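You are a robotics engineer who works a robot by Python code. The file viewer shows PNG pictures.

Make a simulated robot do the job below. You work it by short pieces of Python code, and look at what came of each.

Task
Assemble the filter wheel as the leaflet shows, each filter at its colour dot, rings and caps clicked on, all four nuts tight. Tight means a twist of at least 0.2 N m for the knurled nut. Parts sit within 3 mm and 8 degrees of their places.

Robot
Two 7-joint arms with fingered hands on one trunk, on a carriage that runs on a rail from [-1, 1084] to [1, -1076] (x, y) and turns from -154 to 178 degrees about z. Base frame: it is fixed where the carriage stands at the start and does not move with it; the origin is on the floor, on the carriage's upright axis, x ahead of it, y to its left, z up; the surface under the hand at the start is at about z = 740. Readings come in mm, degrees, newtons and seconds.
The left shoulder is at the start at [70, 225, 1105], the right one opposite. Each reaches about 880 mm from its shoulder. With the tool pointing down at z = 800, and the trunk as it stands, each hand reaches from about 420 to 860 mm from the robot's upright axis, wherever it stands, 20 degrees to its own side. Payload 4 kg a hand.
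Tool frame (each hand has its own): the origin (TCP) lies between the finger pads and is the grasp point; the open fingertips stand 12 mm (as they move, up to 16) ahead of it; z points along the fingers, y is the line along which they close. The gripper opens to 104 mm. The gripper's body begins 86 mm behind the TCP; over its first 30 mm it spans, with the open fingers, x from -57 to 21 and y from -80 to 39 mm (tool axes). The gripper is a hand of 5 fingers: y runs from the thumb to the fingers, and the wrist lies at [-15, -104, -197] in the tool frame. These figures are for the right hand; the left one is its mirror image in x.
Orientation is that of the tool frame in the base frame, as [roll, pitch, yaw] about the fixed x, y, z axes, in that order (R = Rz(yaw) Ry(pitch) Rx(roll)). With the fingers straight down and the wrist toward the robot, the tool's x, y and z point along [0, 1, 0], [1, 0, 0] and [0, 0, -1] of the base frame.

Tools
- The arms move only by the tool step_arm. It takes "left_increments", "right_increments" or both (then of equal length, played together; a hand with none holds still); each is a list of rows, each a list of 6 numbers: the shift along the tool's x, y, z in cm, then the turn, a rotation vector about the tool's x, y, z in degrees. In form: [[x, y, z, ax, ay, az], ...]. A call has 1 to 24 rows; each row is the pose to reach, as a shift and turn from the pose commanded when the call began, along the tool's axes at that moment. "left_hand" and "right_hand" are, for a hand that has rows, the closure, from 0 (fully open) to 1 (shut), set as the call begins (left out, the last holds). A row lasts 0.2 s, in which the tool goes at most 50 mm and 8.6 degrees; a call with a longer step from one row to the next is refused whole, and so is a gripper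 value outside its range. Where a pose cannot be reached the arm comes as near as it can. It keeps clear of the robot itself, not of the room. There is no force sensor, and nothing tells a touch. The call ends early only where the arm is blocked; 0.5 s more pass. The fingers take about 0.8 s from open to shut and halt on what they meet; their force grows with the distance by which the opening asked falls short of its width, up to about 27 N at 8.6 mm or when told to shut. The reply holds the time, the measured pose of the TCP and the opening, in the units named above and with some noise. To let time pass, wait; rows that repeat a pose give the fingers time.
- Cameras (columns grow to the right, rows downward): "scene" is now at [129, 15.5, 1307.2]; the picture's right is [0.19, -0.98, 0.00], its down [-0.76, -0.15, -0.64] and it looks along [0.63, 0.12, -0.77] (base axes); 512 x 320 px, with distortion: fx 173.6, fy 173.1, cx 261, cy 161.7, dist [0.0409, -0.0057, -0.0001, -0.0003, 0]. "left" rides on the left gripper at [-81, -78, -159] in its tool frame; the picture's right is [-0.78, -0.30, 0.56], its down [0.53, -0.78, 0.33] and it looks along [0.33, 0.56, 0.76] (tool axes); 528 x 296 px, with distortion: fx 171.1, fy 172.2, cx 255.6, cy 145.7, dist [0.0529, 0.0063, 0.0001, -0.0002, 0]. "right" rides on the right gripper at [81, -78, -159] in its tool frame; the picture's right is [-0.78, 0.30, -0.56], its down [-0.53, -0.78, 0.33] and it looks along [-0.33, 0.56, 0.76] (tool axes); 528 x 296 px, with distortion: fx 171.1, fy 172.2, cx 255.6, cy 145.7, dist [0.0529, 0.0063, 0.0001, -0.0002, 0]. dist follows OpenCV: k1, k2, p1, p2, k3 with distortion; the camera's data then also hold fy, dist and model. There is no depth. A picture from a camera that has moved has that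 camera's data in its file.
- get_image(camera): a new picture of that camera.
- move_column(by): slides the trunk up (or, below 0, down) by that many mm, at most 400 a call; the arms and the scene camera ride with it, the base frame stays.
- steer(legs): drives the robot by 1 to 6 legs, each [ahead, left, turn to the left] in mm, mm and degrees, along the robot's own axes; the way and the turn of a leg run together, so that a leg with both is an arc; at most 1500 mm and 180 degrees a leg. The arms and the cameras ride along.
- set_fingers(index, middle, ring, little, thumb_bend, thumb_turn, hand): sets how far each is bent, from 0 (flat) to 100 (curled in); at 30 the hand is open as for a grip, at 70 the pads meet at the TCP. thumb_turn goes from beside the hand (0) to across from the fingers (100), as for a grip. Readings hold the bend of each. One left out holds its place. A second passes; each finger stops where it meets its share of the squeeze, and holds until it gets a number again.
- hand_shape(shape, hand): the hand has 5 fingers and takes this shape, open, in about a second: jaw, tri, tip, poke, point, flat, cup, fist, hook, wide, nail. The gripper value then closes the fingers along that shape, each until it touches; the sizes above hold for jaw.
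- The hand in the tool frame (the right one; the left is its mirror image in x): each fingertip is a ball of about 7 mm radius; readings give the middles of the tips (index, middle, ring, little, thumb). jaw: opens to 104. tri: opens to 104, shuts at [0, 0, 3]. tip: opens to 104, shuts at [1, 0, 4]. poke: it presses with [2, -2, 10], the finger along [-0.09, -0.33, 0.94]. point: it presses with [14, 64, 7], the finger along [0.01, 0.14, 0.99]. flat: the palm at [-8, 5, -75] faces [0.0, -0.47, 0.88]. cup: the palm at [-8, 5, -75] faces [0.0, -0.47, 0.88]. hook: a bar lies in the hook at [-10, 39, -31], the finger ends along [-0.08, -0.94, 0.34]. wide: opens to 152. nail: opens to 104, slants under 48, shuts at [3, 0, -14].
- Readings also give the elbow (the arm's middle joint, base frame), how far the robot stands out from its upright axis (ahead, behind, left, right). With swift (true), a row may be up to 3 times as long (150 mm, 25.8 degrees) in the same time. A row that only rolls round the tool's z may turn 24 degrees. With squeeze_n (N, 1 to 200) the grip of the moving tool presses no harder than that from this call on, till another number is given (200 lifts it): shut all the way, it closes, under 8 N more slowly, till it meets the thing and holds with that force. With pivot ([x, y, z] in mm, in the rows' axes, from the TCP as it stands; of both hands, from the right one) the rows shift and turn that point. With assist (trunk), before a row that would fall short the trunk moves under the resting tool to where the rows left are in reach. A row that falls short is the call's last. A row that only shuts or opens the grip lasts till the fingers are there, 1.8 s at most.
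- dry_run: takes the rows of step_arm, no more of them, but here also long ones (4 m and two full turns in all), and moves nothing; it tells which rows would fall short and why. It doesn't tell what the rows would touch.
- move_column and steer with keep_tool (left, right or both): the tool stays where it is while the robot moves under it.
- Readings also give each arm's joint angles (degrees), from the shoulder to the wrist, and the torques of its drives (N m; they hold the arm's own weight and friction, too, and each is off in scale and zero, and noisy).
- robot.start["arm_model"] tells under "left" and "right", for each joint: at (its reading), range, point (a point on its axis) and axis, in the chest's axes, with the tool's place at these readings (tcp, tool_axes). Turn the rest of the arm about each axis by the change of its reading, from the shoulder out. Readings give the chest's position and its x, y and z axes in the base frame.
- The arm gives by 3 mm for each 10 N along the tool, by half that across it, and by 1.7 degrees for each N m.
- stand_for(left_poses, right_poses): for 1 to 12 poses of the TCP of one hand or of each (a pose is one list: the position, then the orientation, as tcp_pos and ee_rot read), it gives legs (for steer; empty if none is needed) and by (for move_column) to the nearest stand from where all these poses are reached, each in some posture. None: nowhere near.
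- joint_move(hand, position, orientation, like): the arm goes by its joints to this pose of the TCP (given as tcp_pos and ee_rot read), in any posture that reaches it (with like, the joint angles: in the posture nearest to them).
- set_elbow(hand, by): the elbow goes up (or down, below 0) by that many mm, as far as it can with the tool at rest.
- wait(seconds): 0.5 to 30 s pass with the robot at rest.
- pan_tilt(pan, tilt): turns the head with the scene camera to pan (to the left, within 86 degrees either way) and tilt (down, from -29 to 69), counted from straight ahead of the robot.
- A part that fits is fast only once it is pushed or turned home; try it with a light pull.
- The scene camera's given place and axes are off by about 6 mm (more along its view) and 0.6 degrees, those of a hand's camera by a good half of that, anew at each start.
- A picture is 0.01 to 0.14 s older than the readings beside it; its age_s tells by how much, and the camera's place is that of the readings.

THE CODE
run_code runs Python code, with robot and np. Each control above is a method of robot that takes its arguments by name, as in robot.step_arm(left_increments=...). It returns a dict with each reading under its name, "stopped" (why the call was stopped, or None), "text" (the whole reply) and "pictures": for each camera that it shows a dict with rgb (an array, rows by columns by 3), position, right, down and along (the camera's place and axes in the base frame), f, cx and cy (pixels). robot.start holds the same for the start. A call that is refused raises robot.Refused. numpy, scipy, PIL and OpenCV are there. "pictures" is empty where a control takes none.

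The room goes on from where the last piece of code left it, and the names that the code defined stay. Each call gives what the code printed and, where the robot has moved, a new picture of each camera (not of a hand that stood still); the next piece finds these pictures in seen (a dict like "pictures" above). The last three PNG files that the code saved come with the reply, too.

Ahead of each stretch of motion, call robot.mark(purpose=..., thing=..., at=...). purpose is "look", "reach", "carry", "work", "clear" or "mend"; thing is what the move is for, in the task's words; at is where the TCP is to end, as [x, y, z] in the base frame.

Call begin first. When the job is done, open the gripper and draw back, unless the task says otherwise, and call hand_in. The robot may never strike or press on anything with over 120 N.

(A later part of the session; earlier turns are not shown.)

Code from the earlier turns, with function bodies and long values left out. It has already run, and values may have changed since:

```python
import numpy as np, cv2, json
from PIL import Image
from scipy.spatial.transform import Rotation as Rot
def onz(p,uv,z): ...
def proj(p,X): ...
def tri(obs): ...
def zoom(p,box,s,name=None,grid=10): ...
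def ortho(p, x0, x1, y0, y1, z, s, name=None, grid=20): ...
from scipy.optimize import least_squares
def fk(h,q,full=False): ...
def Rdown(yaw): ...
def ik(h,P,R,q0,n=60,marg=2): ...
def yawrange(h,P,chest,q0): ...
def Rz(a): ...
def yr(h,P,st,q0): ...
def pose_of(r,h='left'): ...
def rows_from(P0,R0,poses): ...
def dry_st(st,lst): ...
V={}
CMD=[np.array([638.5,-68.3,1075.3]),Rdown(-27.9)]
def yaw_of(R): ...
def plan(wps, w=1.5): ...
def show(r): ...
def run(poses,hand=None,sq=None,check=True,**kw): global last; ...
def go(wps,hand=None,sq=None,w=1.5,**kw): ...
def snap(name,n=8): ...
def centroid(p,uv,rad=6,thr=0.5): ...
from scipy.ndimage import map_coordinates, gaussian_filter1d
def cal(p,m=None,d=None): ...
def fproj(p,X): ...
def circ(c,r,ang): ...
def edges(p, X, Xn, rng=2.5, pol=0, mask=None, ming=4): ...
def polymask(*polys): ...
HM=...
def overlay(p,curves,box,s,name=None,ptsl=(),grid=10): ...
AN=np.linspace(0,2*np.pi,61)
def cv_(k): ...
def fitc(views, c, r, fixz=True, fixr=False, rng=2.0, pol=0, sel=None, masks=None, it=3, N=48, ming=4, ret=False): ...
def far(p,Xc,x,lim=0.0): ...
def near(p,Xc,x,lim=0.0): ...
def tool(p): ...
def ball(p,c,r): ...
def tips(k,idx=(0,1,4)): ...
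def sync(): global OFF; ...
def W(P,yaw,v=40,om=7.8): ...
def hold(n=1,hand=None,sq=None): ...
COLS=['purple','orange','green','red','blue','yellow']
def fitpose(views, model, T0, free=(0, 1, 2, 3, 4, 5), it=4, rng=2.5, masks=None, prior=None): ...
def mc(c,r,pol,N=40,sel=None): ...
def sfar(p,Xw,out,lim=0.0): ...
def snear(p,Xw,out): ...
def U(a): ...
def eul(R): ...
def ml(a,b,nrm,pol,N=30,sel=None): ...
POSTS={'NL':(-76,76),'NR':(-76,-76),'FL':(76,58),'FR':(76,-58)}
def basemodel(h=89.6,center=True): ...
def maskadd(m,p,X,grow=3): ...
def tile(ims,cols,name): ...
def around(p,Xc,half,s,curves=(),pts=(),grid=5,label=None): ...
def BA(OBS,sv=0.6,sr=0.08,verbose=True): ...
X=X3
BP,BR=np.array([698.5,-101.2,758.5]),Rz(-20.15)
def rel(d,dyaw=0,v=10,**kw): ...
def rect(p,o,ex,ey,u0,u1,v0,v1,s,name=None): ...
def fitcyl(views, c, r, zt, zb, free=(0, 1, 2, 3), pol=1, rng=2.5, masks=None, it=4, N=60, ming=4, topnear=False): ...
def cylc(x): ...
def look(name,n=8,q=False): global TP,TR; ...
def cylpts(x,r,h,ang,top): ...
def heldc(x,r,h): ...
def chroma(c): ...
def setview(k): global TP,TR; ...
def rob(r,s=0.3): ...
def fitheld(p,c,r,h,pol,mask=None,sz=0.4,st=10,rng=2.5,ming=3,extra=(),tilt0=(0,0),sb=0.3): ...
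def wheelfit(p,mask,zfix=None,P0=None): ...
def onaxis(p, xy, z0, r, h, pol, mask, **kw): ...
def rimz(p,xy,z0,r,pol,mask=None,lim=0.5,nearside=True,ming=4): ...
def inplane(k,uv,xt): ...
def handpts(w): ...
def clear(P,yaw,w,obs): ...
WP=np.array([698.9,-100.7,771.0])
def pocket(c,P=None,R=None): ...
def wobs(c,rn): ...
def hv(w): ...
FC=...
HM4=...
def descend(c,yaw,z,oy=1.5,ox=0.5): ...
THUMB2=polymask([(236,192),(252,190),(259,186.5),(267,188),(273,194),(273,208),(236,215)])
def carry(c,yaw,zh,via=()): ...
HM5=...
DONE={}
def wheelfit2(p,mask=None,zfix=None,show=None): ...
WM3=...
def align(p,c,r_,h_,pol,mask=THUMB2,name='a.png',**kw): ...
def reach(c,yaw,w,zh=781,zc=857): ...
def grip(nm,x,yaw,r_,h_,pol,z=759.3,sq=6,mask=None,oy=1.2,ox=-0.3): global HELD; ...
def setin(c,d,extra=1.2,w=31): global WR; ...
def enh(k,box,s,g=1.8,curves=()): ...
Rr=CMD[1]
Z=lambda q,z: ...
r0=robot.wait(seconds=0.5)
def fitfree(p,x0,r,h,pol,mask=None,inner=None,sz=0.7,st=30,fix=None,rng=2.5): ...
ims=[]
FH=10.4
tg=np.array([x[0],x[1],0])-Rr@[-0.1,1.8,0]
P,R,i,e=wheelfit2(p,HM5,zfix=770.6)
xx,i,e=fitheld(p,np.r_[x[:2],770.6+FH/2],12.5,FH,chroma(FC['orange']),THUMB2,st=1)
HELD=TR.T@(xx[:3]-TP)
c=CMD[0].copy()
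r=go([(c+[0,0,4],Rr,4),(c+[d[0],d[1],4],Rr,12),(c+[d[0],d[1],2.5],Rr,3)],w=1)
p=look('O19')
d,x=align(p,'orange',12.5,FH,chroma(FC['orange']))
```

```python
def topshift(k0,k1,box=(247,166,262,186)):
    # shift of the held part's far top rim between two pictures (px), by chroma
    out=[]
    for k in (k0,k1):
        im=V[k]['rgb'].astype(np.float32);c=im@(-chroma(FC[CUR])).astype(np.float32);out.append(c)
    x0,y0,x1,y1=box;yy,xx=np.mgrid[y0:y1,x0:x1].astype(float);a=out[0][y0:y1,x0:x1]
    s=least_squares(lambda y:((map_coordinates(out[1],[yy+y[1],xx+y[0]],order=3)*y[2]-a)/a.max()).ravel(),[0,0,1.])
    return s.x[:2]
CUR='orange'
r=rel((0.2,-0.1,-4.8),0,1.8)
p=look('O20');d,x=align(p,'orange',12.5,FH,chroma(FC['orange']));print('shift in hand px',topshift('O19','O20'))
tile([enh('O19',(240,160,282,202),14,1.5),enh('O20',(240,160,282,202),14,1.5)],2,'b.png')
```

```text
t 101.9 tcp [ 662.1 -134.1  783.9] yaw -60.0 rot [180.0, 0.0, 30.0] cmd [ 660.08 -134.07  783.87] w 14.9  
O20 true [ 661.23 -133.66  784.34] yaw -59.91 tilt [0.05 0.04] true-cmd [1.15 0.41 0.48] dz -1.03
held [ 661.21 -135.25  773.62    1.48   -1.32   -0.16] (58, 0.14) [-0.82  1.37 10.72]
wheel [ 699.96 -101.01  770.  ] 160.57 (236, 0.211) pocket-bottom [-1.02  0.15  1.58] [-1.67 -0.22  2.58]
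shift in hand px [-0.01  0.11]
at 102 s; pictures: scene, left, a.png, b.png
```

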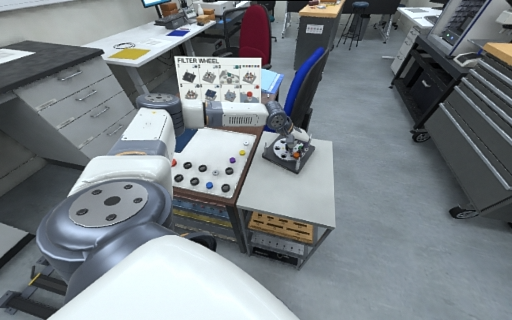

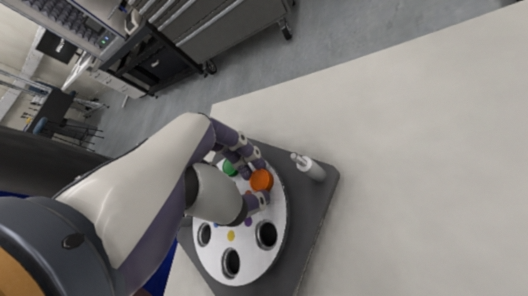

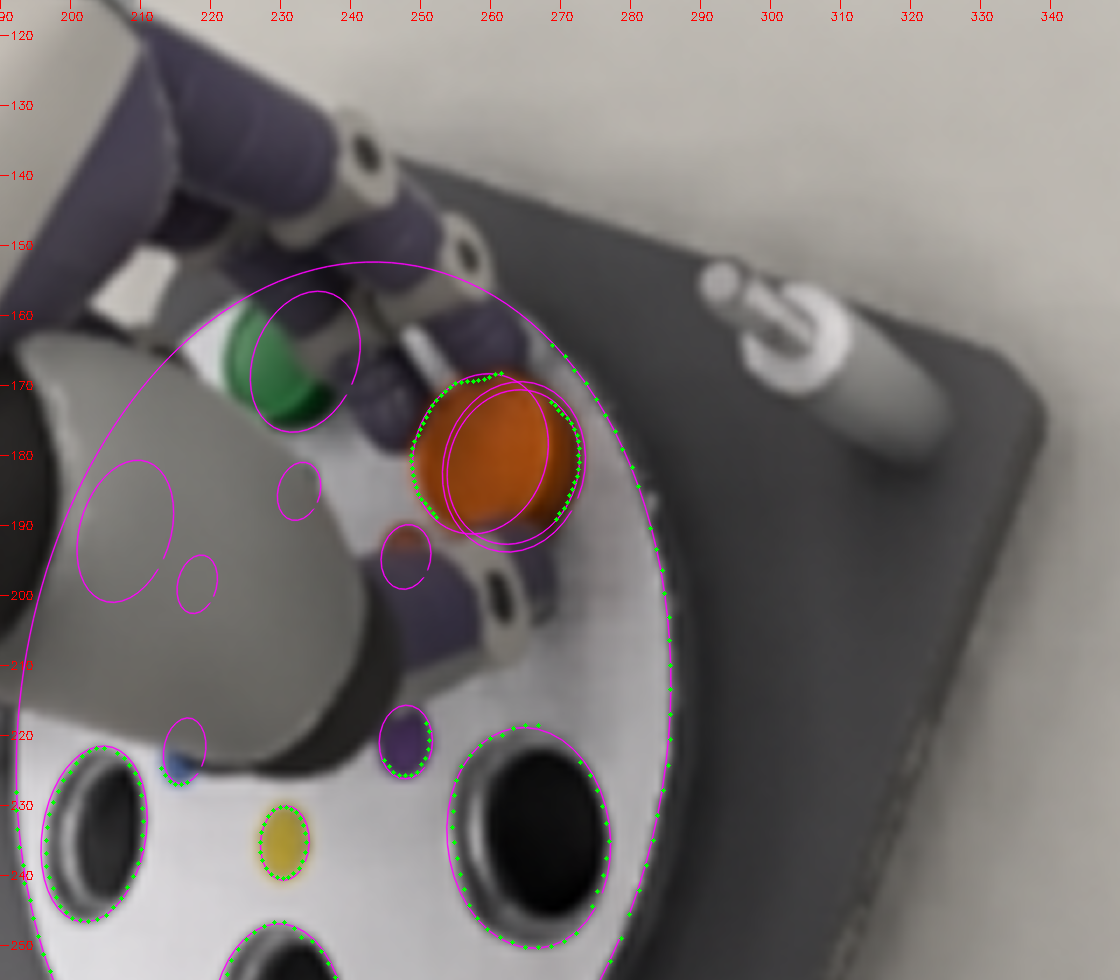

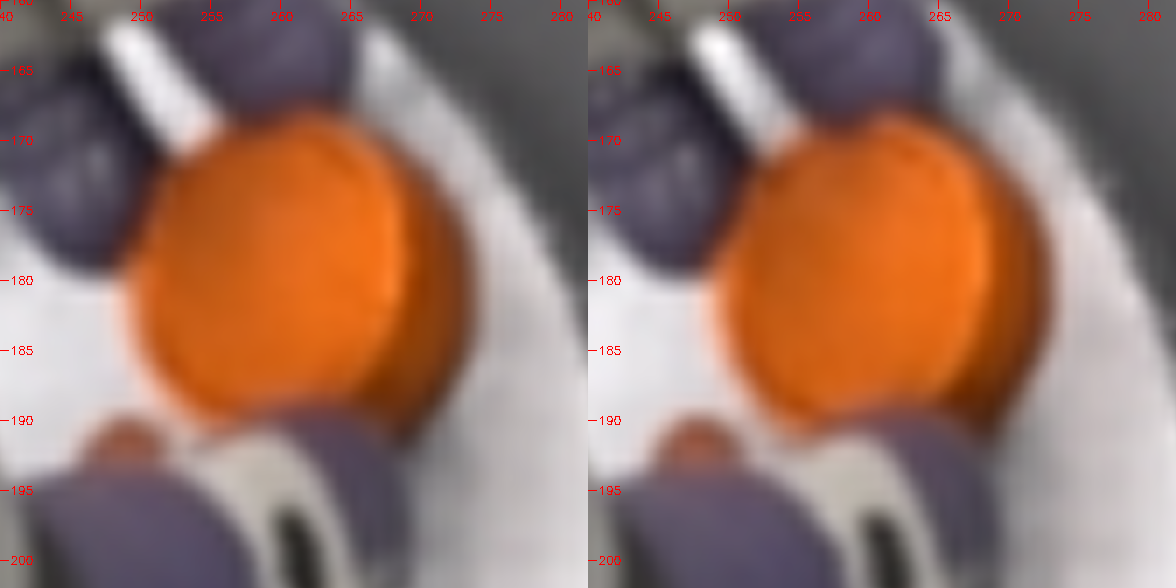

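```python
r=rel((-0.3,0,-1.8),0,1.8)
p=look('O21');d,x=align(p,'orange',12.5,FH,chroma(FC['orange']));print('shift in hand px',topshift('O19','O21'),r['left_fingertips'])
tile([enh('O19',(240,160,282,202),14,1.5),enh('O21',(240,160,282,202),14,1.5)],2,'b.png')
```

```text
t 102.7 tcp [ 661.6 -134.3  783.5] yaw -60.0 rot [180.0, -0.1, 30.0] cmd [ 659.78 -134.07  782.07] w 15.0  
O21 true [ 659.84 -133.45  783.24] yaw -60.06 tilt [0.04 0.08] true-cmd [0.07 0.61 1.18] dz 0.60
held [ 660.42 -134.83  772.53    0.49   -0.96   -0.11] (58, 0.14) [-0.2   1.48 10.71]
wheel [ 698.83 -100.92  769.87] 159.89 (238, 0.209) pocket-bottom [-1.72  0.38  2.54] [-2.43  0.01  3.67]
shift in hand px [-0.24  0.04] [[-9.3, 14.6, 4.2], [8.8, 12.0, 4.1], [25.2, -4.7, -65.2], [36.7, -4.8, -70.3], [0.9, -19.2, 1.9]]
at 103 s; pictures: scene, a.png, b.png
```

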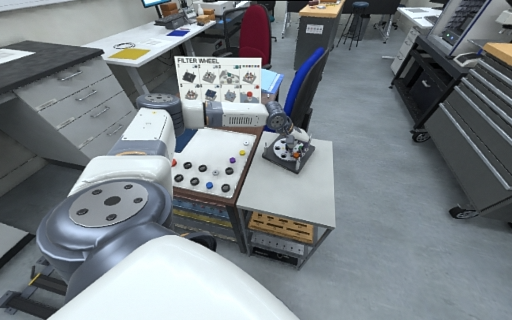

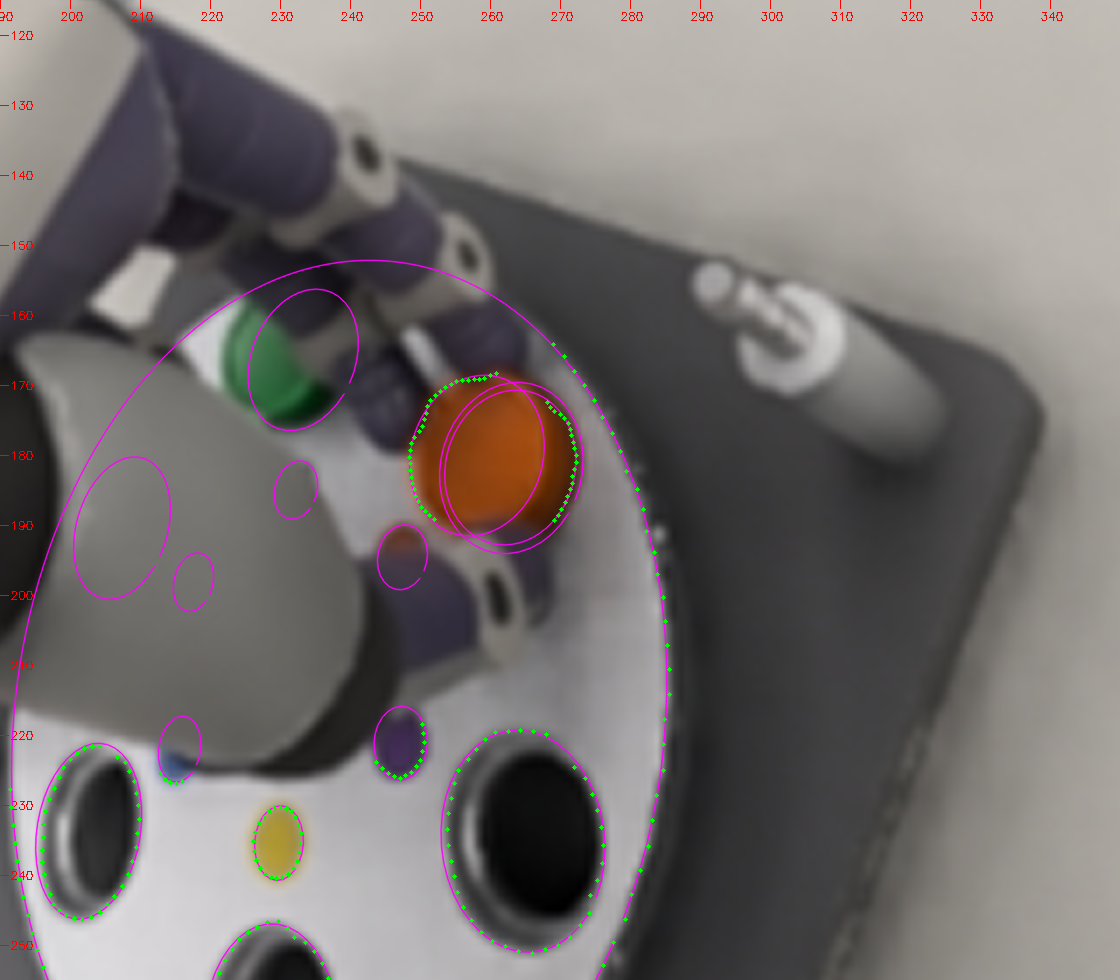

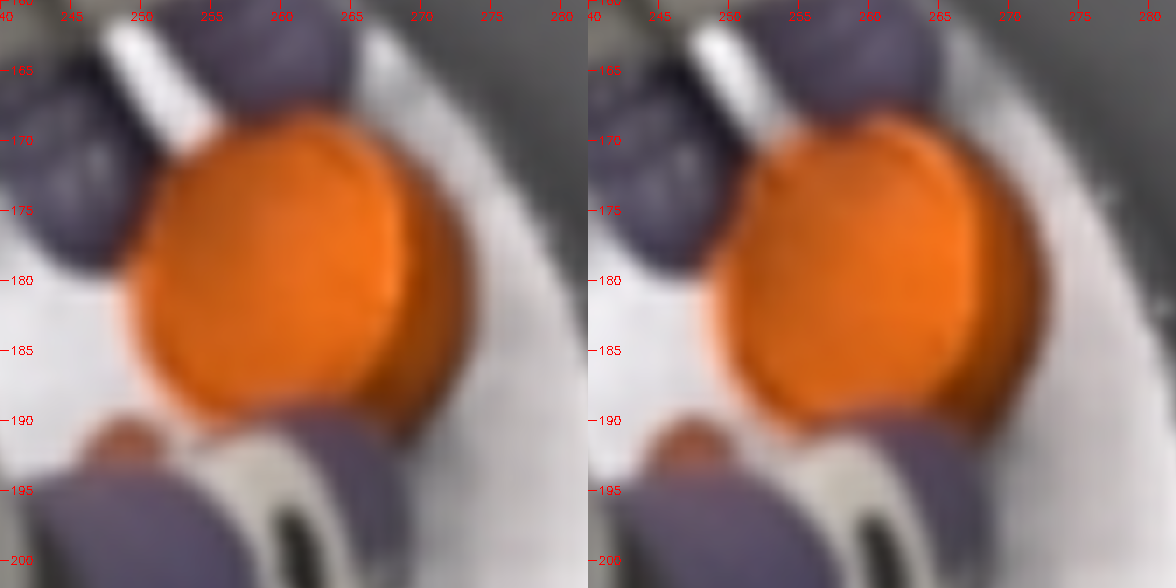

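```python
for k in ('C','M10','M','G4','O19'):
    pp=cal(V[k])
    if k=='C':P,R=np.array([691.1,204.2,754.2]),Rz(88.4)
    else:P,R,_,_=wheelfit2(pp)
    for c in COLS:
        q=P+R@(27.7*U(60*COLS.index(c)));u=fproj(pp,q)[0]
        if (HM if k=='C' else HM5)[int(u[1])-5:int(u[1])+6,int(u[0])-5:int(u[0])+6].any() or c in('yellow',) or (k in 'C M10 M'.split() and c=='blue'):continue
        a=fitc([pp],q,5.1,pol=1)[0];b=fitc([pp],q,5.1,pol=chroma(FC[c]))[0]
        print(k,c,'px',np.round(u),'chroma-lum px',fproj(pp,b[:3])[0]-fproj(pp,a[:3])[0],'r',a[3].round(2),b[3].round(2),'lum-model',a[:2]-q[:2])
for k in ('O19','O21'):
    im=V[k]['rgb'].astype(float)
    print(k,'row181',[(u,im[181,u].astype(int).tolist()) for u in list(range(246,253))+list(range(266,278))])
```

```text
C purple px [287. 210.] chroma-lum px [0.   0.09] r 5.24 4.79 lum-model [0.63 0.2 ]
C orange px [305. 202.] chroma-lum px [0.07 0.08] r 5.28 4.86 lum-model [0.59 0.27]
C green px [306. 181.] chroma-lum px [ 0.08 -0.13] r 5.22 4.62 lum-model [0.65 0.3 ]
C red px [291. 170.] chroma-lum px [ 0.02 -0.02] r 5.0 4.62 lum-model [0.66 0.15]
M10 orange px [289. 187.] chroma-lum px [ 0.01 -0.  ] r 5.31 5.05 lum-model [0.01 0.23]
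M10 green px [281. 165.] chroma-lum px [ 0.09 -0.04] r 5.25 4.8 lum-model [0.09 0.15]
M purple px [280. 209.] chroma-lum px [-0.04  0.08] r 5.25 4.69 lum-model [0.   0.02]
M orange px [295. 191.] chroma-lum px [0.   0.01] r 5.31 5.03 lum-model [0.06 0.13]
M green px [287. 169.] chroma-lum px [ 0.1 -0.1] r 5.21 4.68 lum-model [0.14 0.28]
G4 purple px [235. 233.] chroma-lum px [-0.08 -0.02] r 5.2 4.7 lum-model [0.   0.23]
O19 row181 [(246, [148, 145, 148]), (247, [148, 141, 142]), (248, [155, 135, 129]), (249, [151, 109, 91]), (250, [143, 80, 46]), (251, [136, 63, 20]), (252, [131, 59, 14]), (266, [156, 71, 14]), (267, [160, 76, 19]), (268, [158, 80, 26]), (269, [118, 51, 5]), (270, [96, 39, 2]), (271, [92, 41, 9]), (272, [86, 40, 14]), (273, [79, 44, 27]), (274, [95, 74, 66]), (275, [120, 110, 107]), (276, [125, 119, 119]), (277, [129, 124, 124])]
O21 row181 [(246, [147, 143, 146]), (247, [149, 138, 137]), (248, [157, 129, 119]), (249, [155, 104, 80]), (250, [137, 73, 36]), (251, [121, 54, 13]), (252, [117, 51, 10]), (266, [160, 74, 17]), (267, [157, 77, 23]), (268, [126, 56, 9]), (269, [103, 44, 4]), (270, [95, 43, 9]), (271, [83, 38, 11]), (272, [74, 40, 22]), (273, [98, 76, 69]), (274, [134, 122, 120]), (275, [137, 129, 129]), (276, [139, 132, 133]), (277, [143, 137, 137])]
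at 103 s; pictures: none, as the robot has not moved
```

```python
def edgeheights(k,c,rr=12.4,centre=None,verbose=True):
    pp=cal(V[k]);P,R,i,_=wheelfit2(pp);q=pocket(c,P,R)
    zf=rimz(pp,q,q[2]+9,rr,chroma(FC[c]),nearside=False,lim=0.6,mask=THUMB2)[0]-P[2]
    best=[]
    for z0 in (7,9,11,13):
        z,n=rimz(pp,q,q[2]+z0,rr,-1,nearside=True,lim=0.75,mask=THUMB2,ming=6) ;best.append((round(z-P[2],1),n))
    print(k,'far top %.1f'%zf,'near top',best,'tcp over wheel %.1f'%(tool(V[k])[0][2]-P[2]),'pocket in tool',tool(V[k])[1].T@(q-tool(V[k])[0]))
for k,c in (('G5','green'),('G6','green'),('G7','green'),('O5','orange'),('orange6','orange'),('orange7b','orange'),('O19','orange'),('O20','orange'),('O21','orange')):
    try:edgeheights(k,c)
    except Exception as ex:print(k,ex)
for k,v in (('O17',183),('O18',181),('G7',180),('G6',180)):
    im=V[k]['rgb'].astype(float);print(k,[(u,im[v,u].astype(int).tolist()) for u in range(264,277)])
```

```text
G5 far top 14.1 near top [(np.float64(3.9), 23), (np.float64(3.9), 23), (np.float64(18.0), 20), (np.float64(18.0), 20)] tcp over wheel 18.3 pocket in tool [-0.41  1.18 18.33]
G6 far top 8.6 near top [(np.float64(9.7), 17), (np.float64(9.7), 18), (np.float64(13.2), 17), (np.float64(13.1), 19)] tcp over wheel 13.1 pocket in tool [-0.36  1.69 13.12]
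G7 far top 8.2 near top [(np.float64(7.5), 21), (np.float64(7.5), 21), (np.float64(7.5), 21), (np.float64(11.1), 16)] tcp over wheel 12.7 pocket in tool [-0.73  1.53 12.75]
O5 far top 14.4 near top [(np.float64(3.7), 21), (np.float64(14.6), 22), (np.float64(14.6), 22), (np.float64(14.6), 22)] tcp over wheel 17.3 pocket in tool [ 0.62  2.15 17.27]
orange6 far top 10.1 near top [(np.float64(9.8), 24), (np.float64(9.8), 24), (np.float64(9.8), 24), (np.float64(9.8), 24)] tcp over wheel 13.7 pocket in tool [ 0.36  3.16 13.68]
orange7b far top 7.4 near top [(np.float64(7.0), 0), (np.float64(14.0), 21), (np.float64(14.0), 21), (np.float64(14.0), 21)] tcp over wheel 12.7 pocket in tool [-0.11  1.35 12.69]
O19 far top 12.4 near top [(np.float64(10.8), 22), (np.float64(10.8), 22), (np.float64(10.8), 22), (np.float64(10.8), 22)] tcp over wheel 17.9 pocket in tool [-0.89  1.19 17.87]
O20 far top 10.1 near top [(np.float64(8.8), 22), (np.float64(8.8), 22), (np.float64(8.8), 22), (np.float64(8.8), 22)] tcp over wheel 14.3 pocket in tool [-1.46  0.67 14.34]
O21 far top 10.1 near top [(np.float64(9.4), 21), (np.float64(9.4), 21), (np.float64(9.4), 21), (np.float64(9.4), 21)] tcp over wheel 13.4 pocket in tool [-1.41  0.3  13.37]
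O17 [(264, [160, 75, 18]), (265, [154, 72, 17]), (266, [144, 68, 17]), (267, [123, 57, 11]), (268, [101, 43, 4]), (269, [90, 40, 7]), (270, [81, 38, 14]), (271, [84, 52, 38]), (272, [108, 90, 85]), (273, [122, 113, 113]), (274, [126, 121, 121]), (275, [130, 126, 127]), (276, [136, 132, 133])]
O18 [(264, [147, 67, 14]), (265, [149, 68, 14]), (266, [150, 69, 14]), (267, [153, 72, 16]), (268, [151, 75, 23]), (269, [117, 51, 6]), (270, [97, 40, 2]), (271, [91, 41, 9]), (272, [83, 40, 15]), (273, [83, 50, 35]), (274, [105, 85, 79]), (275, [124, 115, 113]), (276, [126, 121, 122])]
G7 [(264, [31, 95, 49]), (265, [30, 92, 47]), (266, [24, 82, 40]), (267, [22, 75, 37]), (268, [15, 61, 28]), (269, [12, 49, 22]), (270, [13, 40, 19]), (271, [38, 53, 41]), (272, [85, 91, 86]), (273, [110, 112, 111]), (274, [119, 120, 119]), (275, [126, 126, 126]), (276, [132, 133, 133])]
G6 [(264, [30, 88, 46]), (265, [22, 76, 37]), (266, [17, 68, 31]), (267, [15, 61, 28]), (268, [14, 56, 25]), (269, [14, 51, 24]), (270, [13, 42, 20]), (271, [37, 53, 40]), (272, [82, 89, 83]), (273, [104, 107, 105]), (274, [111, 112, 111]), (275, [117, 118, 118]), (276, [124, 124, 125])]
at 103 s; pictures: none, as the robot has not moved
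```

```python
FH=12.0;ZT=744.3
r=run([(CMD[0]+[0.4,0.2,1.0],CMD[1])]*2,hand=hv(31),sq=200,check=False)
p=look('O22');edgeheights('O22','orange')
P,R,i,e=wheelfit2(p);q=pocket('orange',P,R)
tile([enh('O22',(240,160,282,202),14,1.5,[circ(q,13.2,AN),circ(q+[0,0,7.8],12.5,AN)]),enh('O22',(240,160,282,202),14,1.5)],2,'b.png')
```

```text
t 103.7 tcp [ 659.3 -134.9  782.8] yaw -60.0 rot [-179.9, 0.0, 30.0] cmd [ 660.18 -133.87  783.07] w 32.9  
O22 true [ 660.02 -133.44  782.86] yaw -60.10 tilt [-0.03  0.11] true-cmd [-0.16  0.43 -0.21] dz -0.14
O22 far top 5.2 near top [(np.float64(7.0), 0), (np.float64(13.8), 11), (np.float64(13.8), 11), (np.float64(13.9), 12)] tcp over wheel 10.0 pocket in tool [-1.91  0.01 10.05]
at 104 s; pictures: scene, left, b.png
```

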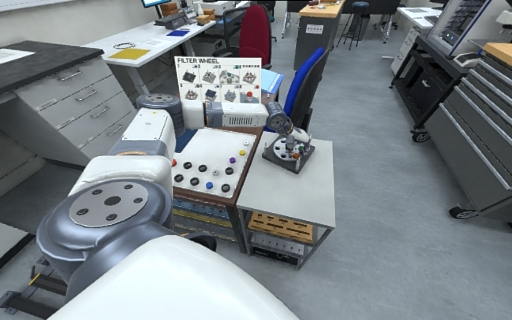

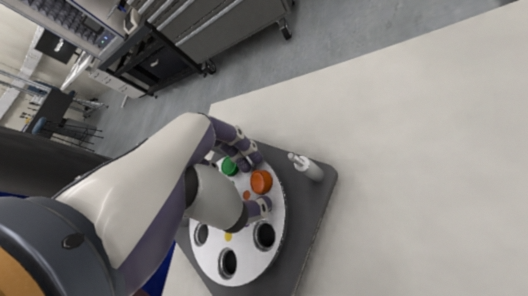

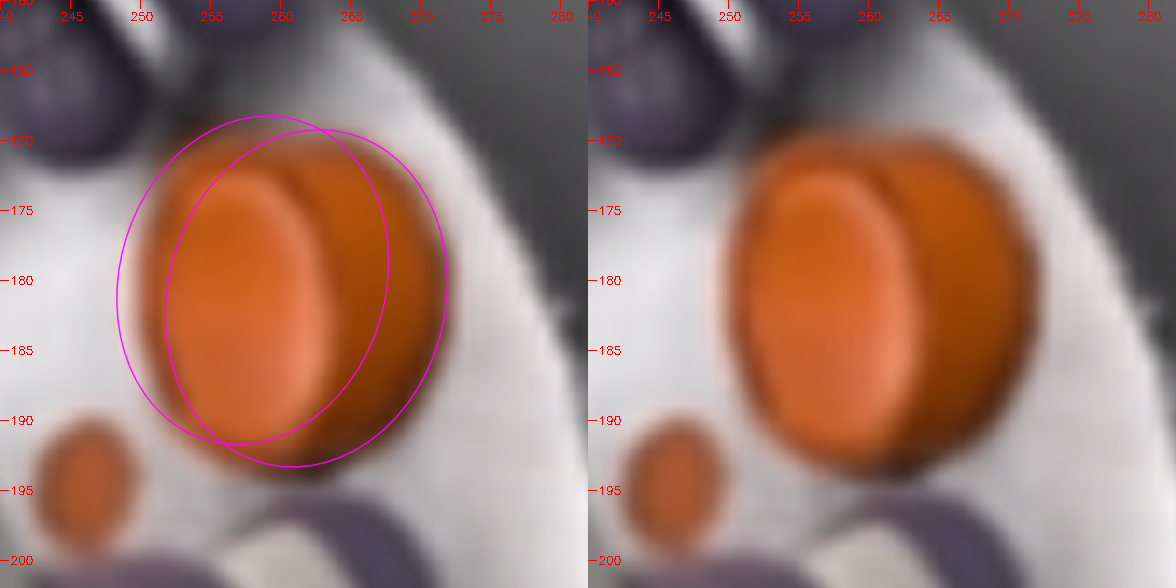

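```python
p=look('O23',12);P,R,i,e=wheelfit2(p,zfix=770.5);q=pocket('orange',P,R);WR=R;print(P,eul(R),i)
x,i,e=fitheld(p,q+[0,0,2.5],12.5,11.5,chroma(FC['orange']),None,sz=0.8,st=20,extra=[(12.2,True,'near',-1)],rng=3.5,tilt0=(-12,15));print(x,i,x[:3]-q,TR.T@(x[:3]-TP))
overlay(p,heldc(x,12.5,11.5)+[circ(q,13.2,AN)],(235,155,285,205),16,'a.png',e)
for k in ('O17','O18','O19','O20','O21','O23'):
    pp=cal(V[k]);Pk,Rk,i,_=wheelfit2(pp,HM5 if k not in('O17',) else HM4);T=tool(V[k])[0];print(k,'tcp-wheel',T-Pk,'yaw',eul(Rk)[2],i,'age',V[k]['age_s'])
```

```text
O23 true [ 660.02 -133.44  782.86] yaw -60.10 tilt [-0.03  0.11] true-cmd [-0.16  0.43 -0.21] dz -0.14
[ 699.85 -100.71  770.5 ] [  0.     0.   158.76] (187, 0.361)
[ 659.98 -134.23  772.74  -16.4    18.28   -0.31] (98, 0.14) [ 0.83 -0.85  2.24] [-0.44  0.69 10.11]
O17 tcp-wheel [-45.83  -6.26  20.85] yaw 160.19105314496002 (127, 0.091) age 0.108
O18 tcp-wheel [-41.06  -3.61  15.34] yaw 160.33692644074443 (126, 0.104) age 0.106
O19 tcp-wheel [-39.6  -32.35  17.87] yaw 160.3898921421008 (232, 0.188) age 0.117
O20 tcp-wheel [-38.74 -32.65  14.34] yaw 160.57448226411807 (236, 0.211) age 0.13
O21 tcp-wheel [-38.99 -32.54  13.37] yaw 159.89347905518503 (238, 0.209) age 0.116
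O23 tcp-wheel [-38.75 -32.16  10.1 ] yaw 159.33674093256815 (204, 0.285) age 0.123
at 104 s; pictures: a.png
```

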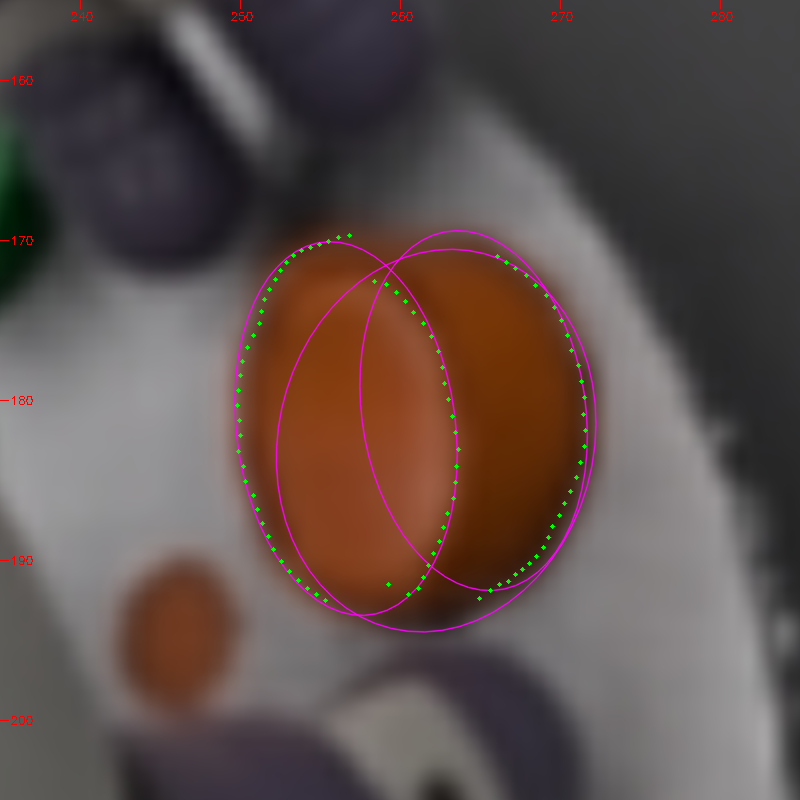

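```python
mk=maskadd(HM5|HM4,p,np.r_[circ(pocket('green'),14,AN),circ(pocket('green')+[0,0,9],14,AN)],2)
for P0,y0 in (((699.3,-100.9,770.3),160.3),):
    P,R,i,e=fitpose([p],WM3,(P0,Rz(y0)),masks=[mk],it=6);print(P,eul(R),i)
    P,R,i,e=fitpose([p],WM3,(P0,Rz(y0)),free=(0,1,2,5),masks=[mk],it=6);print(P,eul(R),i)
overlay(p,[m_[0]@R.T+P for m_ in WM3]+[m_[0]@BR.T+BP for m_ in basemodel(center=False)]+[circ(X['NRs'],6.6,AN)],(175,125,345,292),7,'a.png',e)
```

```text
[ 699.67 -100.95  771.54] [ -0.73   1.08 159.27] (183, 0.15)
[ 698.53 -101.48  773.26] [  0.     0.   159.47] (177, 0.259)
at 104 s; pictures: a.png
```

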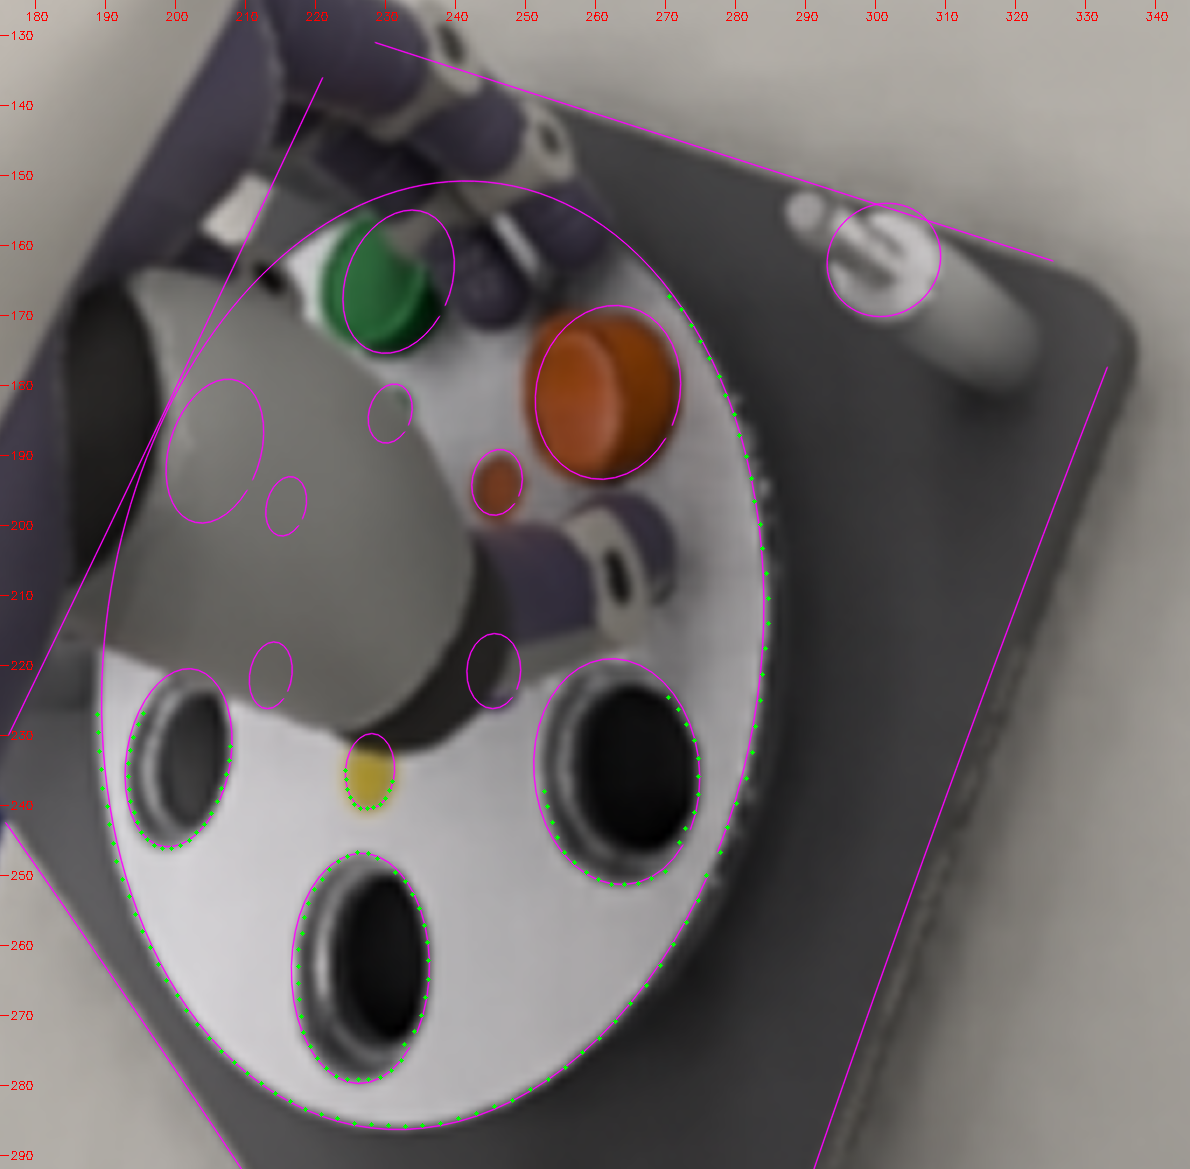

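```python
robot.mark(purpose='mend',thing='orange filter tipped in its pocket',at=[652,-108,790])
WR=Rz(159.8)
r=run([(CMD[0]+Rr@[-1.2,-0.9,-0.3],Rr)],check=False)
r=hold(1,1.0,5);print(r['left_fingertips'])
r=rel((0,0,14),0,5)
p=look('O24')
x,i,e=fitheld(p,TP+TR@[0.8,1.5,10.8],12.5,11.8,chroma(FC['orange']),THUMB2,sz=1,st=20,rng=3.5,tilt0=(-16,22));print(x,i,TR.T@(x[:3]-TP))
overlay(p,heldc(x,12.5,11.8),(235,155,285,205),14,'b.png',e)
B_=cylpts(x,12.5,11.8,AN,False);low=B_[B_[:,2].argmin()];print('low edge',low,low-TP)
```

```text
t 104.6 tcp [ 658.5 -133.6  782.5] yaw -59.9 rot [-179.9, 0.0, 30.1] cmd [ 658.69 -133.69  783.37] w 28.6  
t 105.3 tcp [ 659.2 -135.3  783.7] yaw -60.0 rot [180.0, 0.1, 30.0] cmd [ 658.69 -133.69  783.37] w 26.2  
[[-8.6, 20.2, 3.5], [8.5, 17.8, 2.9], [24.9, -5.4, -62.2], [36.1, -6.5, -67.3], [-0.6, -17.6, 1.8]]
t 106.7 tcp [ 658.5 -134.7  796.3] yaw -59.9 rot [-179.9, 0.0, 30.1] cmd [ 658.69 -133.69  797.37] w 21.7  
O24 true [ 659.1  -133.18  796.68] yaw -59.98 tilt [-0.06  0.05] true-cmd [ 0.42  0.51 -0.68] dz -0.89
[ 659.48 -135.09  785.47  -11.16   28.2    -0.39] (57, 0.13) [-0.62  1.85 11.21]
low edge [ 666.54 -131.73  774.07] [  7.44   1.45 -22.61]
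at 107 s; pictures: scene, left, b.png
```

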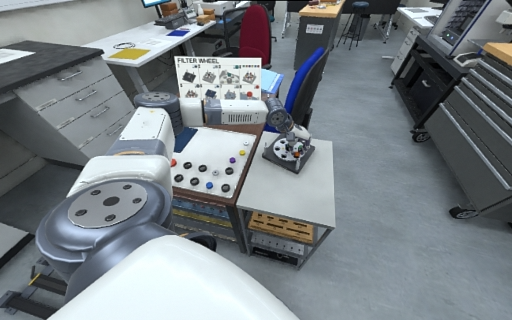

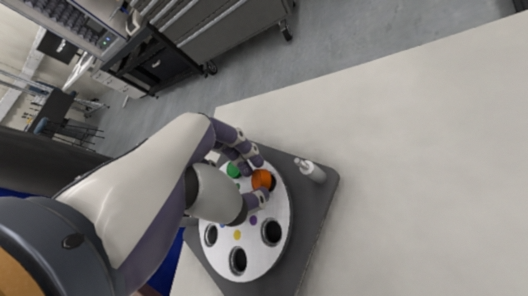

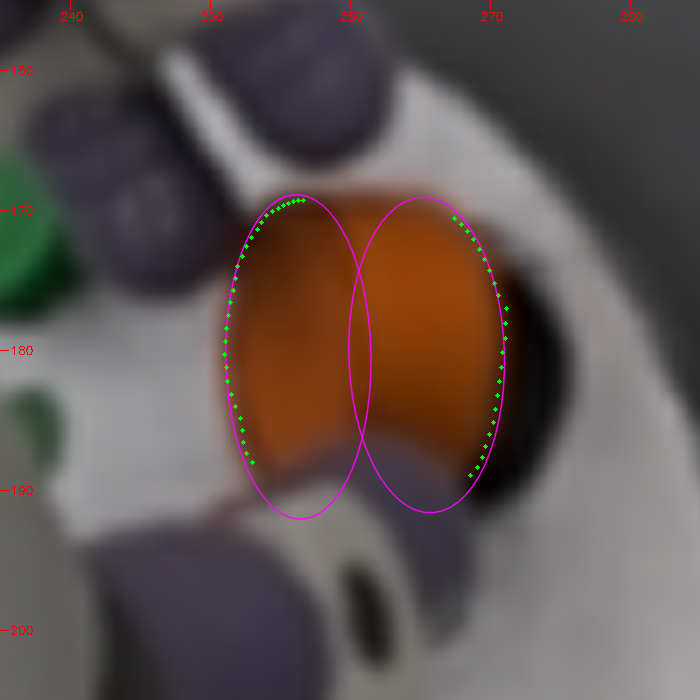

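```python
land=WP+55*U(189.8);dd=land+12.5*U(25)-low;print(dd)
c=CMD[0].copy()
r=go([(c+[0,0,2],Rr,5),(c+[dd[0],dd[1],2],Rr,10),(c+[dd[0],dd[1],dd[2]-2.5],Rr,3)],w=1)
r=hold(1,hv(36),200)
p=look('O25')
Image.fromarray(enh('O25',(220,140,300,220),11,1.4,[circ(land+[0,0,11.5],12.4,AN),circ(land,12.4,AN)])).save('a.png')
```

```text
[-10.51  26.95  -3.07]
t 108.6 tcp [ 647.7 -108.5  793.1] yaw -60.0 rot [179.9, 0.1, 30.0] cmd [ 648.18 -106.74  791.8 ] w 17.9  
t 110.0 tcp [ 647.1 -107.   792.5] yaw -59.9 rot [-179.9, -0.1, 30.1] cmd [ 648.18 -106.74  791.8 ] w 37.5  
O25 true [ 647.65 -107.05  792.04] yaw -60.02 tilt [-0.07  0.01] true-cmd [-0.53 -0.31  0.24] dz 1.08
at 110 s; pictures: scene, left, a.png
```

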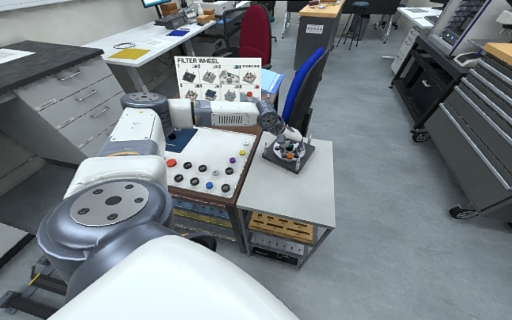

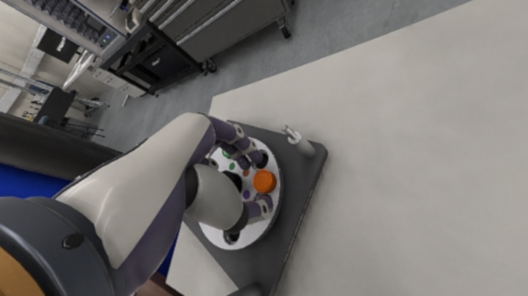

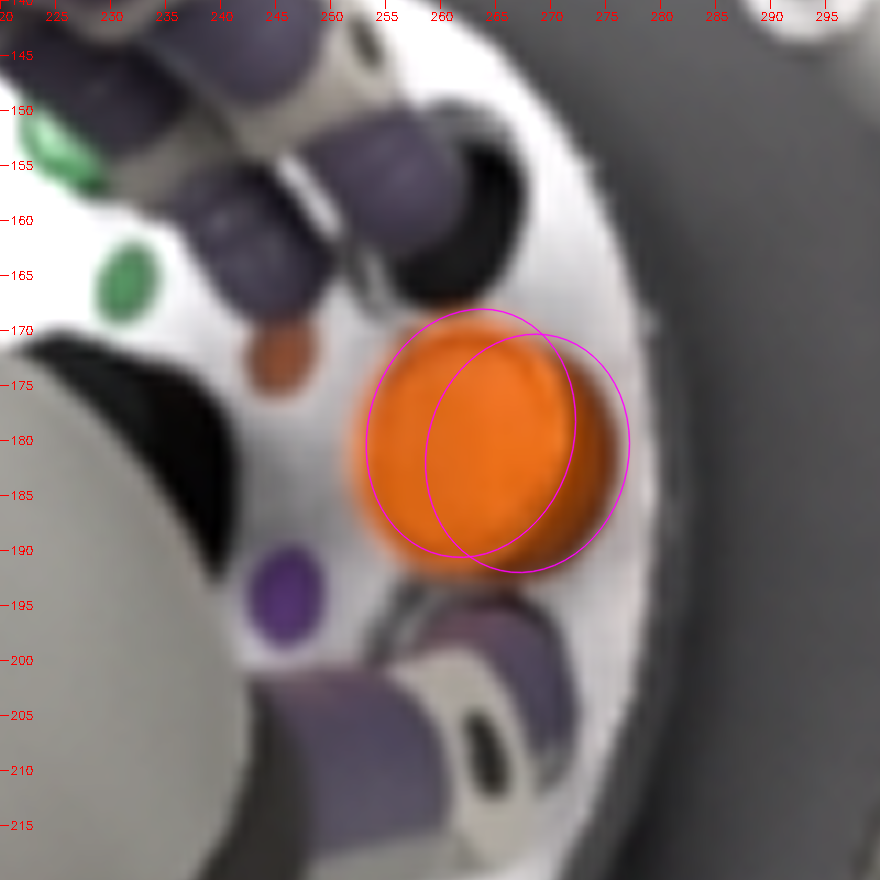

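```python
def wmask(p,base=None):
    mk=HM5 if base is None else base
    for c,(rr,hh) in DONE.items():
        q=pocket(c);mk=maskadd(mk,p,np.r_[circ(q,rr,AN),circ(q+[0,0,hh],rr,AN)],2)
    mk=maskadd(mk,p,np.r_[circ(WP,17.3,AN),circ(WP+[0,0,16],17.3,AN),circ(WP+[0,0,28],11,AN)],1)
    for n,ab in POSTS.items():
        q=BP+BR@np.r_[ab,0];mk=maskadd(mk,p,np.r_[circ(q,7,AN),circ(q+[0,0,48],7,AN),circ(q+[0,0,70],3,AN)],2)
    return mk
keys=['M','M2','M7','M10','G4','G5','G7','O4','O5','O19','O20'];dat=[];poses=[]
for j,k in enumerate(keys):
    pp=cal(V[k]);P,R,_,_=wheelfit2(pp,HM5|HM4 if k in('G7','M7','M10') else HM5);poses.append(np.r_[P,eul(R)[2]]);mk=wmask(pp,HM5|HM4 if k in('G7','M7','M10') else HM5)
    for t,cs,r0,pol,N in (('p',[52.2*U(60*i) for i in range(6)],13.3,1,48),('d',[27.7*U(60*i) for i in range(6)],4.9,None,24),('o',[np.zeros(3)],70.2,-1,160)):
        for i,cc in enumerate(cs):
            a=np.linspace(0,2*np.pi,N,endpoint=False);u=np.c_[np.cos(a),np.sin(a),0*a]
            e,n,ok=edges(pp,(cc+r0*u)@R.T+P,(cc+(r0+1)*u)@R.T+P,1.5,pol if pol else chroma(FC[COLS[i]]),mk)
            if t=='d' and ok.sum()<18:continue
            Xw=(cc+r0*u)@R.T+P;dv=Xw-pp['position'];co=((dv[:,:2]/dv[:,2:3]*-1)*(u@R.T)[:,:2]).sum(1)
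            if ok.any():dat.append((j,pp,t,cc/max(np.linalg.norm(cc),1e-9),u[ok],e[ok],n[ok],co[ok]))
knots=np.array([-0.9,-0.4,0,0.4,0.9])
def resw(y):
    o=[]
    for j,pp,t,cd,u,e,n,co in dat:
        ps=y[13+4*j:17+4*j];R=Rz(ps[3])
        if t=='p':L=cd*y[10]+np.interp(co,knots,y[0:5])[:,None]*u
        elif t=='o':L=np.interp(co,knots,y[5:10])[:,None]*u
        else:L=cd*y[11]+y[12]*u
        o.append(rob(((fproj(pp,L@R.T+ps[:3])-e)*n).sum(1),0.25))
    return np.r_[np.concatenate(o),(y[15::4]-770.7)*3,(y[:10]-y0[:10])*0.5]
y0=np.r_[[13.3]*5,[70.2]*5,52.2,27.7,4.9,np.ravel(poses)]
s=least_squares(resw,y0);y=s.x;print('pocket r',y[:5],'outer r',y[5:10],'Rp,Rd,rd',y[10:13],np.median(np.abs(s.fun)))
for j,k in enumerate(keys):print(k,y[13+4*j:17+4*j],y[13+4*j:17+4*j]-poses[j])
```

```text
pocket r [13.54 13.27 13.82 13.2  12.01] outer r [70.31 70.54 70.34 70.07 70.05] Rp,Rd,rd [52.2  27.75  4.85] 0.09596924366158019
M [ 700.2  -101.28  770.74  159.94] [0.06 0.05 0.21 0.1 ]
M2 [ 698.82 -100.3   770.5   159.81] [-0.    0.    0.52 -0.06]
M7 [ 698.58 -100.53  770.94  159.93] [ 0.2   0.15 -0.31 -0.34]
M10 [ 698.71 -100.84  770.76  160.1 ] [ 0.11  0.07  0.14 -0.06]
G4 [698.95 -99.45 770.65 160.06] [0.06 0.12 0.28 0.24]
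G5 [699.93 -99.74 770.62 159.8 ] [ 0.06 -0.01  0.38  0.06]
G7 [ 699.49 -100.67  770.69  160.14] [0.05 0.24 0.08 0.31]
O4 [ 699.3  -100.5   770.79  161.42] [ 0.36  0.19 -0.12 -0.01]
O5 [ 700.02 -102.26  770.66  161.45] [0.16 0.06 0.18 0.13]
O19 [ 698.6  -101.75  770.79  160.51] [ 0.24  0.13 -0.05  0.12]
O20 [ 699.9  -101.07  770.53  160.72] [-0.06 -0.06  0.53  0.14]
at 110 s; pictures: none, as the robot has not moved
```

```python
WY=y[:13].copy();WP[2]=770.7
def wheel3(pp,base=None,sz=0.5,extra=None,P0=None,yaw0=None):
    mk=wmask(pp,base)
    if extra is not None:mk=mk|extra
    ps=np.r_[WP if P0 is None else P0,eul(WR)[2] if yaw0 is None else yaw0]
    for it in range(4):
        R=Rz(ps[3]);P=ps[:3];dat=[]
        for t,cs,pol,N in (('p',[WY[10]*U(60*i) for i in range(6)],1,48),('d',[WY[11]*U(60*i) for i in range(6)],None,24),('o',[np.zeros(3)],-1,160)):
            for i,cc in enumerate(cs):
                a=np.linspace(0,2*np.pi,N,endpoint=False);u=np.c_[np.cos(a),np.sin(a),0*a];r0={'p':13.3,'d':4.85,'o':70.2}[t]
                dv=(cc+r0*u)@R.T+P-pp['position'];co=((-dv[:,:2]/dv[:,2:3])*(u@R.T)[:,:2]).sum(1)
                rr=np.interp(co,knots,WY[0:5]) if t=='p' else np.interp(co,knots,WY[5:10]) if t=='o' else np.full(N,4.85)
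                L=cc+rr[:,None]*u
                e,n,ok=edges(pp,L@R.T+P,(L+u)@R.T+P,2.5 if it<1 else 1.25,pol if pol else chroma(FC[COLS[i]]),mk)
                if t=='d' and ok.sum()<14:continue
                if ok.any():dat.append((L[ok],e[ok],n[ok]))
        L=np.concatenate([d[0] for d in dat]);e=np.concatenate([d[1] for d in dat]);n=np.concatenate([d[2] for d in dat])
        rs=lambda q:((fproj(pp,L@Rz(q[3]).T+q[:3])-e)*n).sum(1)
        ps=least_squares(lambda q:np.r_[rob(rs(q),0.25),(q[2]-WP[2])/sz*0.8],ps).x
    return ps[:3],Rz(ps[3]),(len(e),round(float(np.median(np.abs(rs(ps)))),3)),e
def fitflat(pp,c,zb,r,h,pol,mask=None,freeh=True,bottom=True,inner=-1):
    x=np.array([c[0],c[1],r,h],float);ang=np.linspace(0,2*np.pi,90,endpoint=False);free=[0,1,2,3] if freeh else [0,1]
    for k in range(4):
        d=x[:2]-pp['position'][:2];L=np.linalg.norm(d);d/=L;co=np.cos(ang)*d[0]+np.sin(ang)*d[1];data=[]
        for top,selm,pl in [(1,co>-0.05,pol),(1,co<-0.45,inner),(0,co<-0.45,1 if bottom else None)]:
            if pl is None:continue
            cc=(x[0],x[1],zb+top*x[3]);e,n,ok=edges(pp,circ(cc,x[2],ang),circ(cc,x[2]+1,ang),2 if k<2 else 1.25,pl,mask,4);ok&=selm
            if ok.any():data.append((top,e[ok],n[ok],ang[ok]))
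        def rs(y_):
            z=x.copy();z[free]=y_;return np.concatenate([((fproj(pp,circ((z[0],z[1],zb+t*z[3]),z[2],a))-e)*n).sum(1) for t,e,n,a in data])
        s=least_squares(lambda y_:rob(rs(y_)),x[free]);x[free]=s.x
    return x,round(float(np.median(np.abs(s.fun))),2),[d[1] for d in data]
p=look('O26',12);ims=[]
for k,c0,mk in (('O26',(646.5,-109),None),('O17',(659.3,-107.3),None),('O18',(657,-105.6),THUMB2)):
    pp=cal(V[k]);ex_=maskadd(np.zeros((296,528),bool),pp,np.r_[circ(np.r_[c0,770.7],13,AN),circ(np.r_[c0,783],13,AN)],2)
    P,R,i,e=wheel3(pp,HM4|HM5 if k!='O18' else HM5,extra=ex_);x,i2,e2=fitflat(pp,c0,P[2],12.5,11.5,chroma(FC['orange']),mk)
    print(k,'wheel',P,eul(R)[2],i,'filter',x,i2);ims.append(around(pp,np.r_[x[:2],776],18,12,[circ((x[0],x[1],P[2]),x[2],AN),circ((x[0],x[1],P[2]+x[3]),x[2],AN)],e2))
for k,c,cc in (('A','yellow',(643.9,100.5)),('F','yellow',(643.9,100.5)),('F','purple',(590.5,127.8)),('K','yellow',(643.9,100.5)),('O1','orange',(446.3,483.7)),('O1','red',(446.3,424))):
    print(k,c,fitflat(cal(V[k]),cc,744.5,12.5,11.5,chroma(FC[c]))[:2])
tile(ims,3,'a.png')
```

```text
O26 true [ 647.65 -107.05  792.04] yaw -60.02 tilt [-0.07  0.01] true-cmd [-0.53 -0.31  0.24] dz 1.08
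O26 wheel [ 699.25 -101.01  770.97] 162.13791588247244 (98, 0.096) filter [ 646.04 -108.99   12.75   10.85] 0.08
O17 wheel [ 700.56 -101.66  771.04] 160.2990965412439 (114, 0.115) filter [ 658.61 -107.38   12.93   10.81] 0.11
O18 wheel [ 698.94 -100.89  771.15] 160.32413376049425 (148, 0.101) filter [ 656.31 -105.38   12.87   10.85] 0.09
A yellow (array([644.23,  99.69,  11.79,  11.43]), 0.06)
F yellow (array([643.62, 100.43,  12.44,  11.16]), 0.1)
F purple (array([590.38, 127.32,  12.72,  10.92]), 0.09)
K yellow (array([643.47, 101.19,  12.19,  11.09]), 0.07)
O1 orange (array([446.23, 483.76,  12.51,  10.94]), 0.07)
O1 red (array([446.54, 423.34,  12.34,  10.65]), 0.07)
at 110 s; pictures: a.png
```

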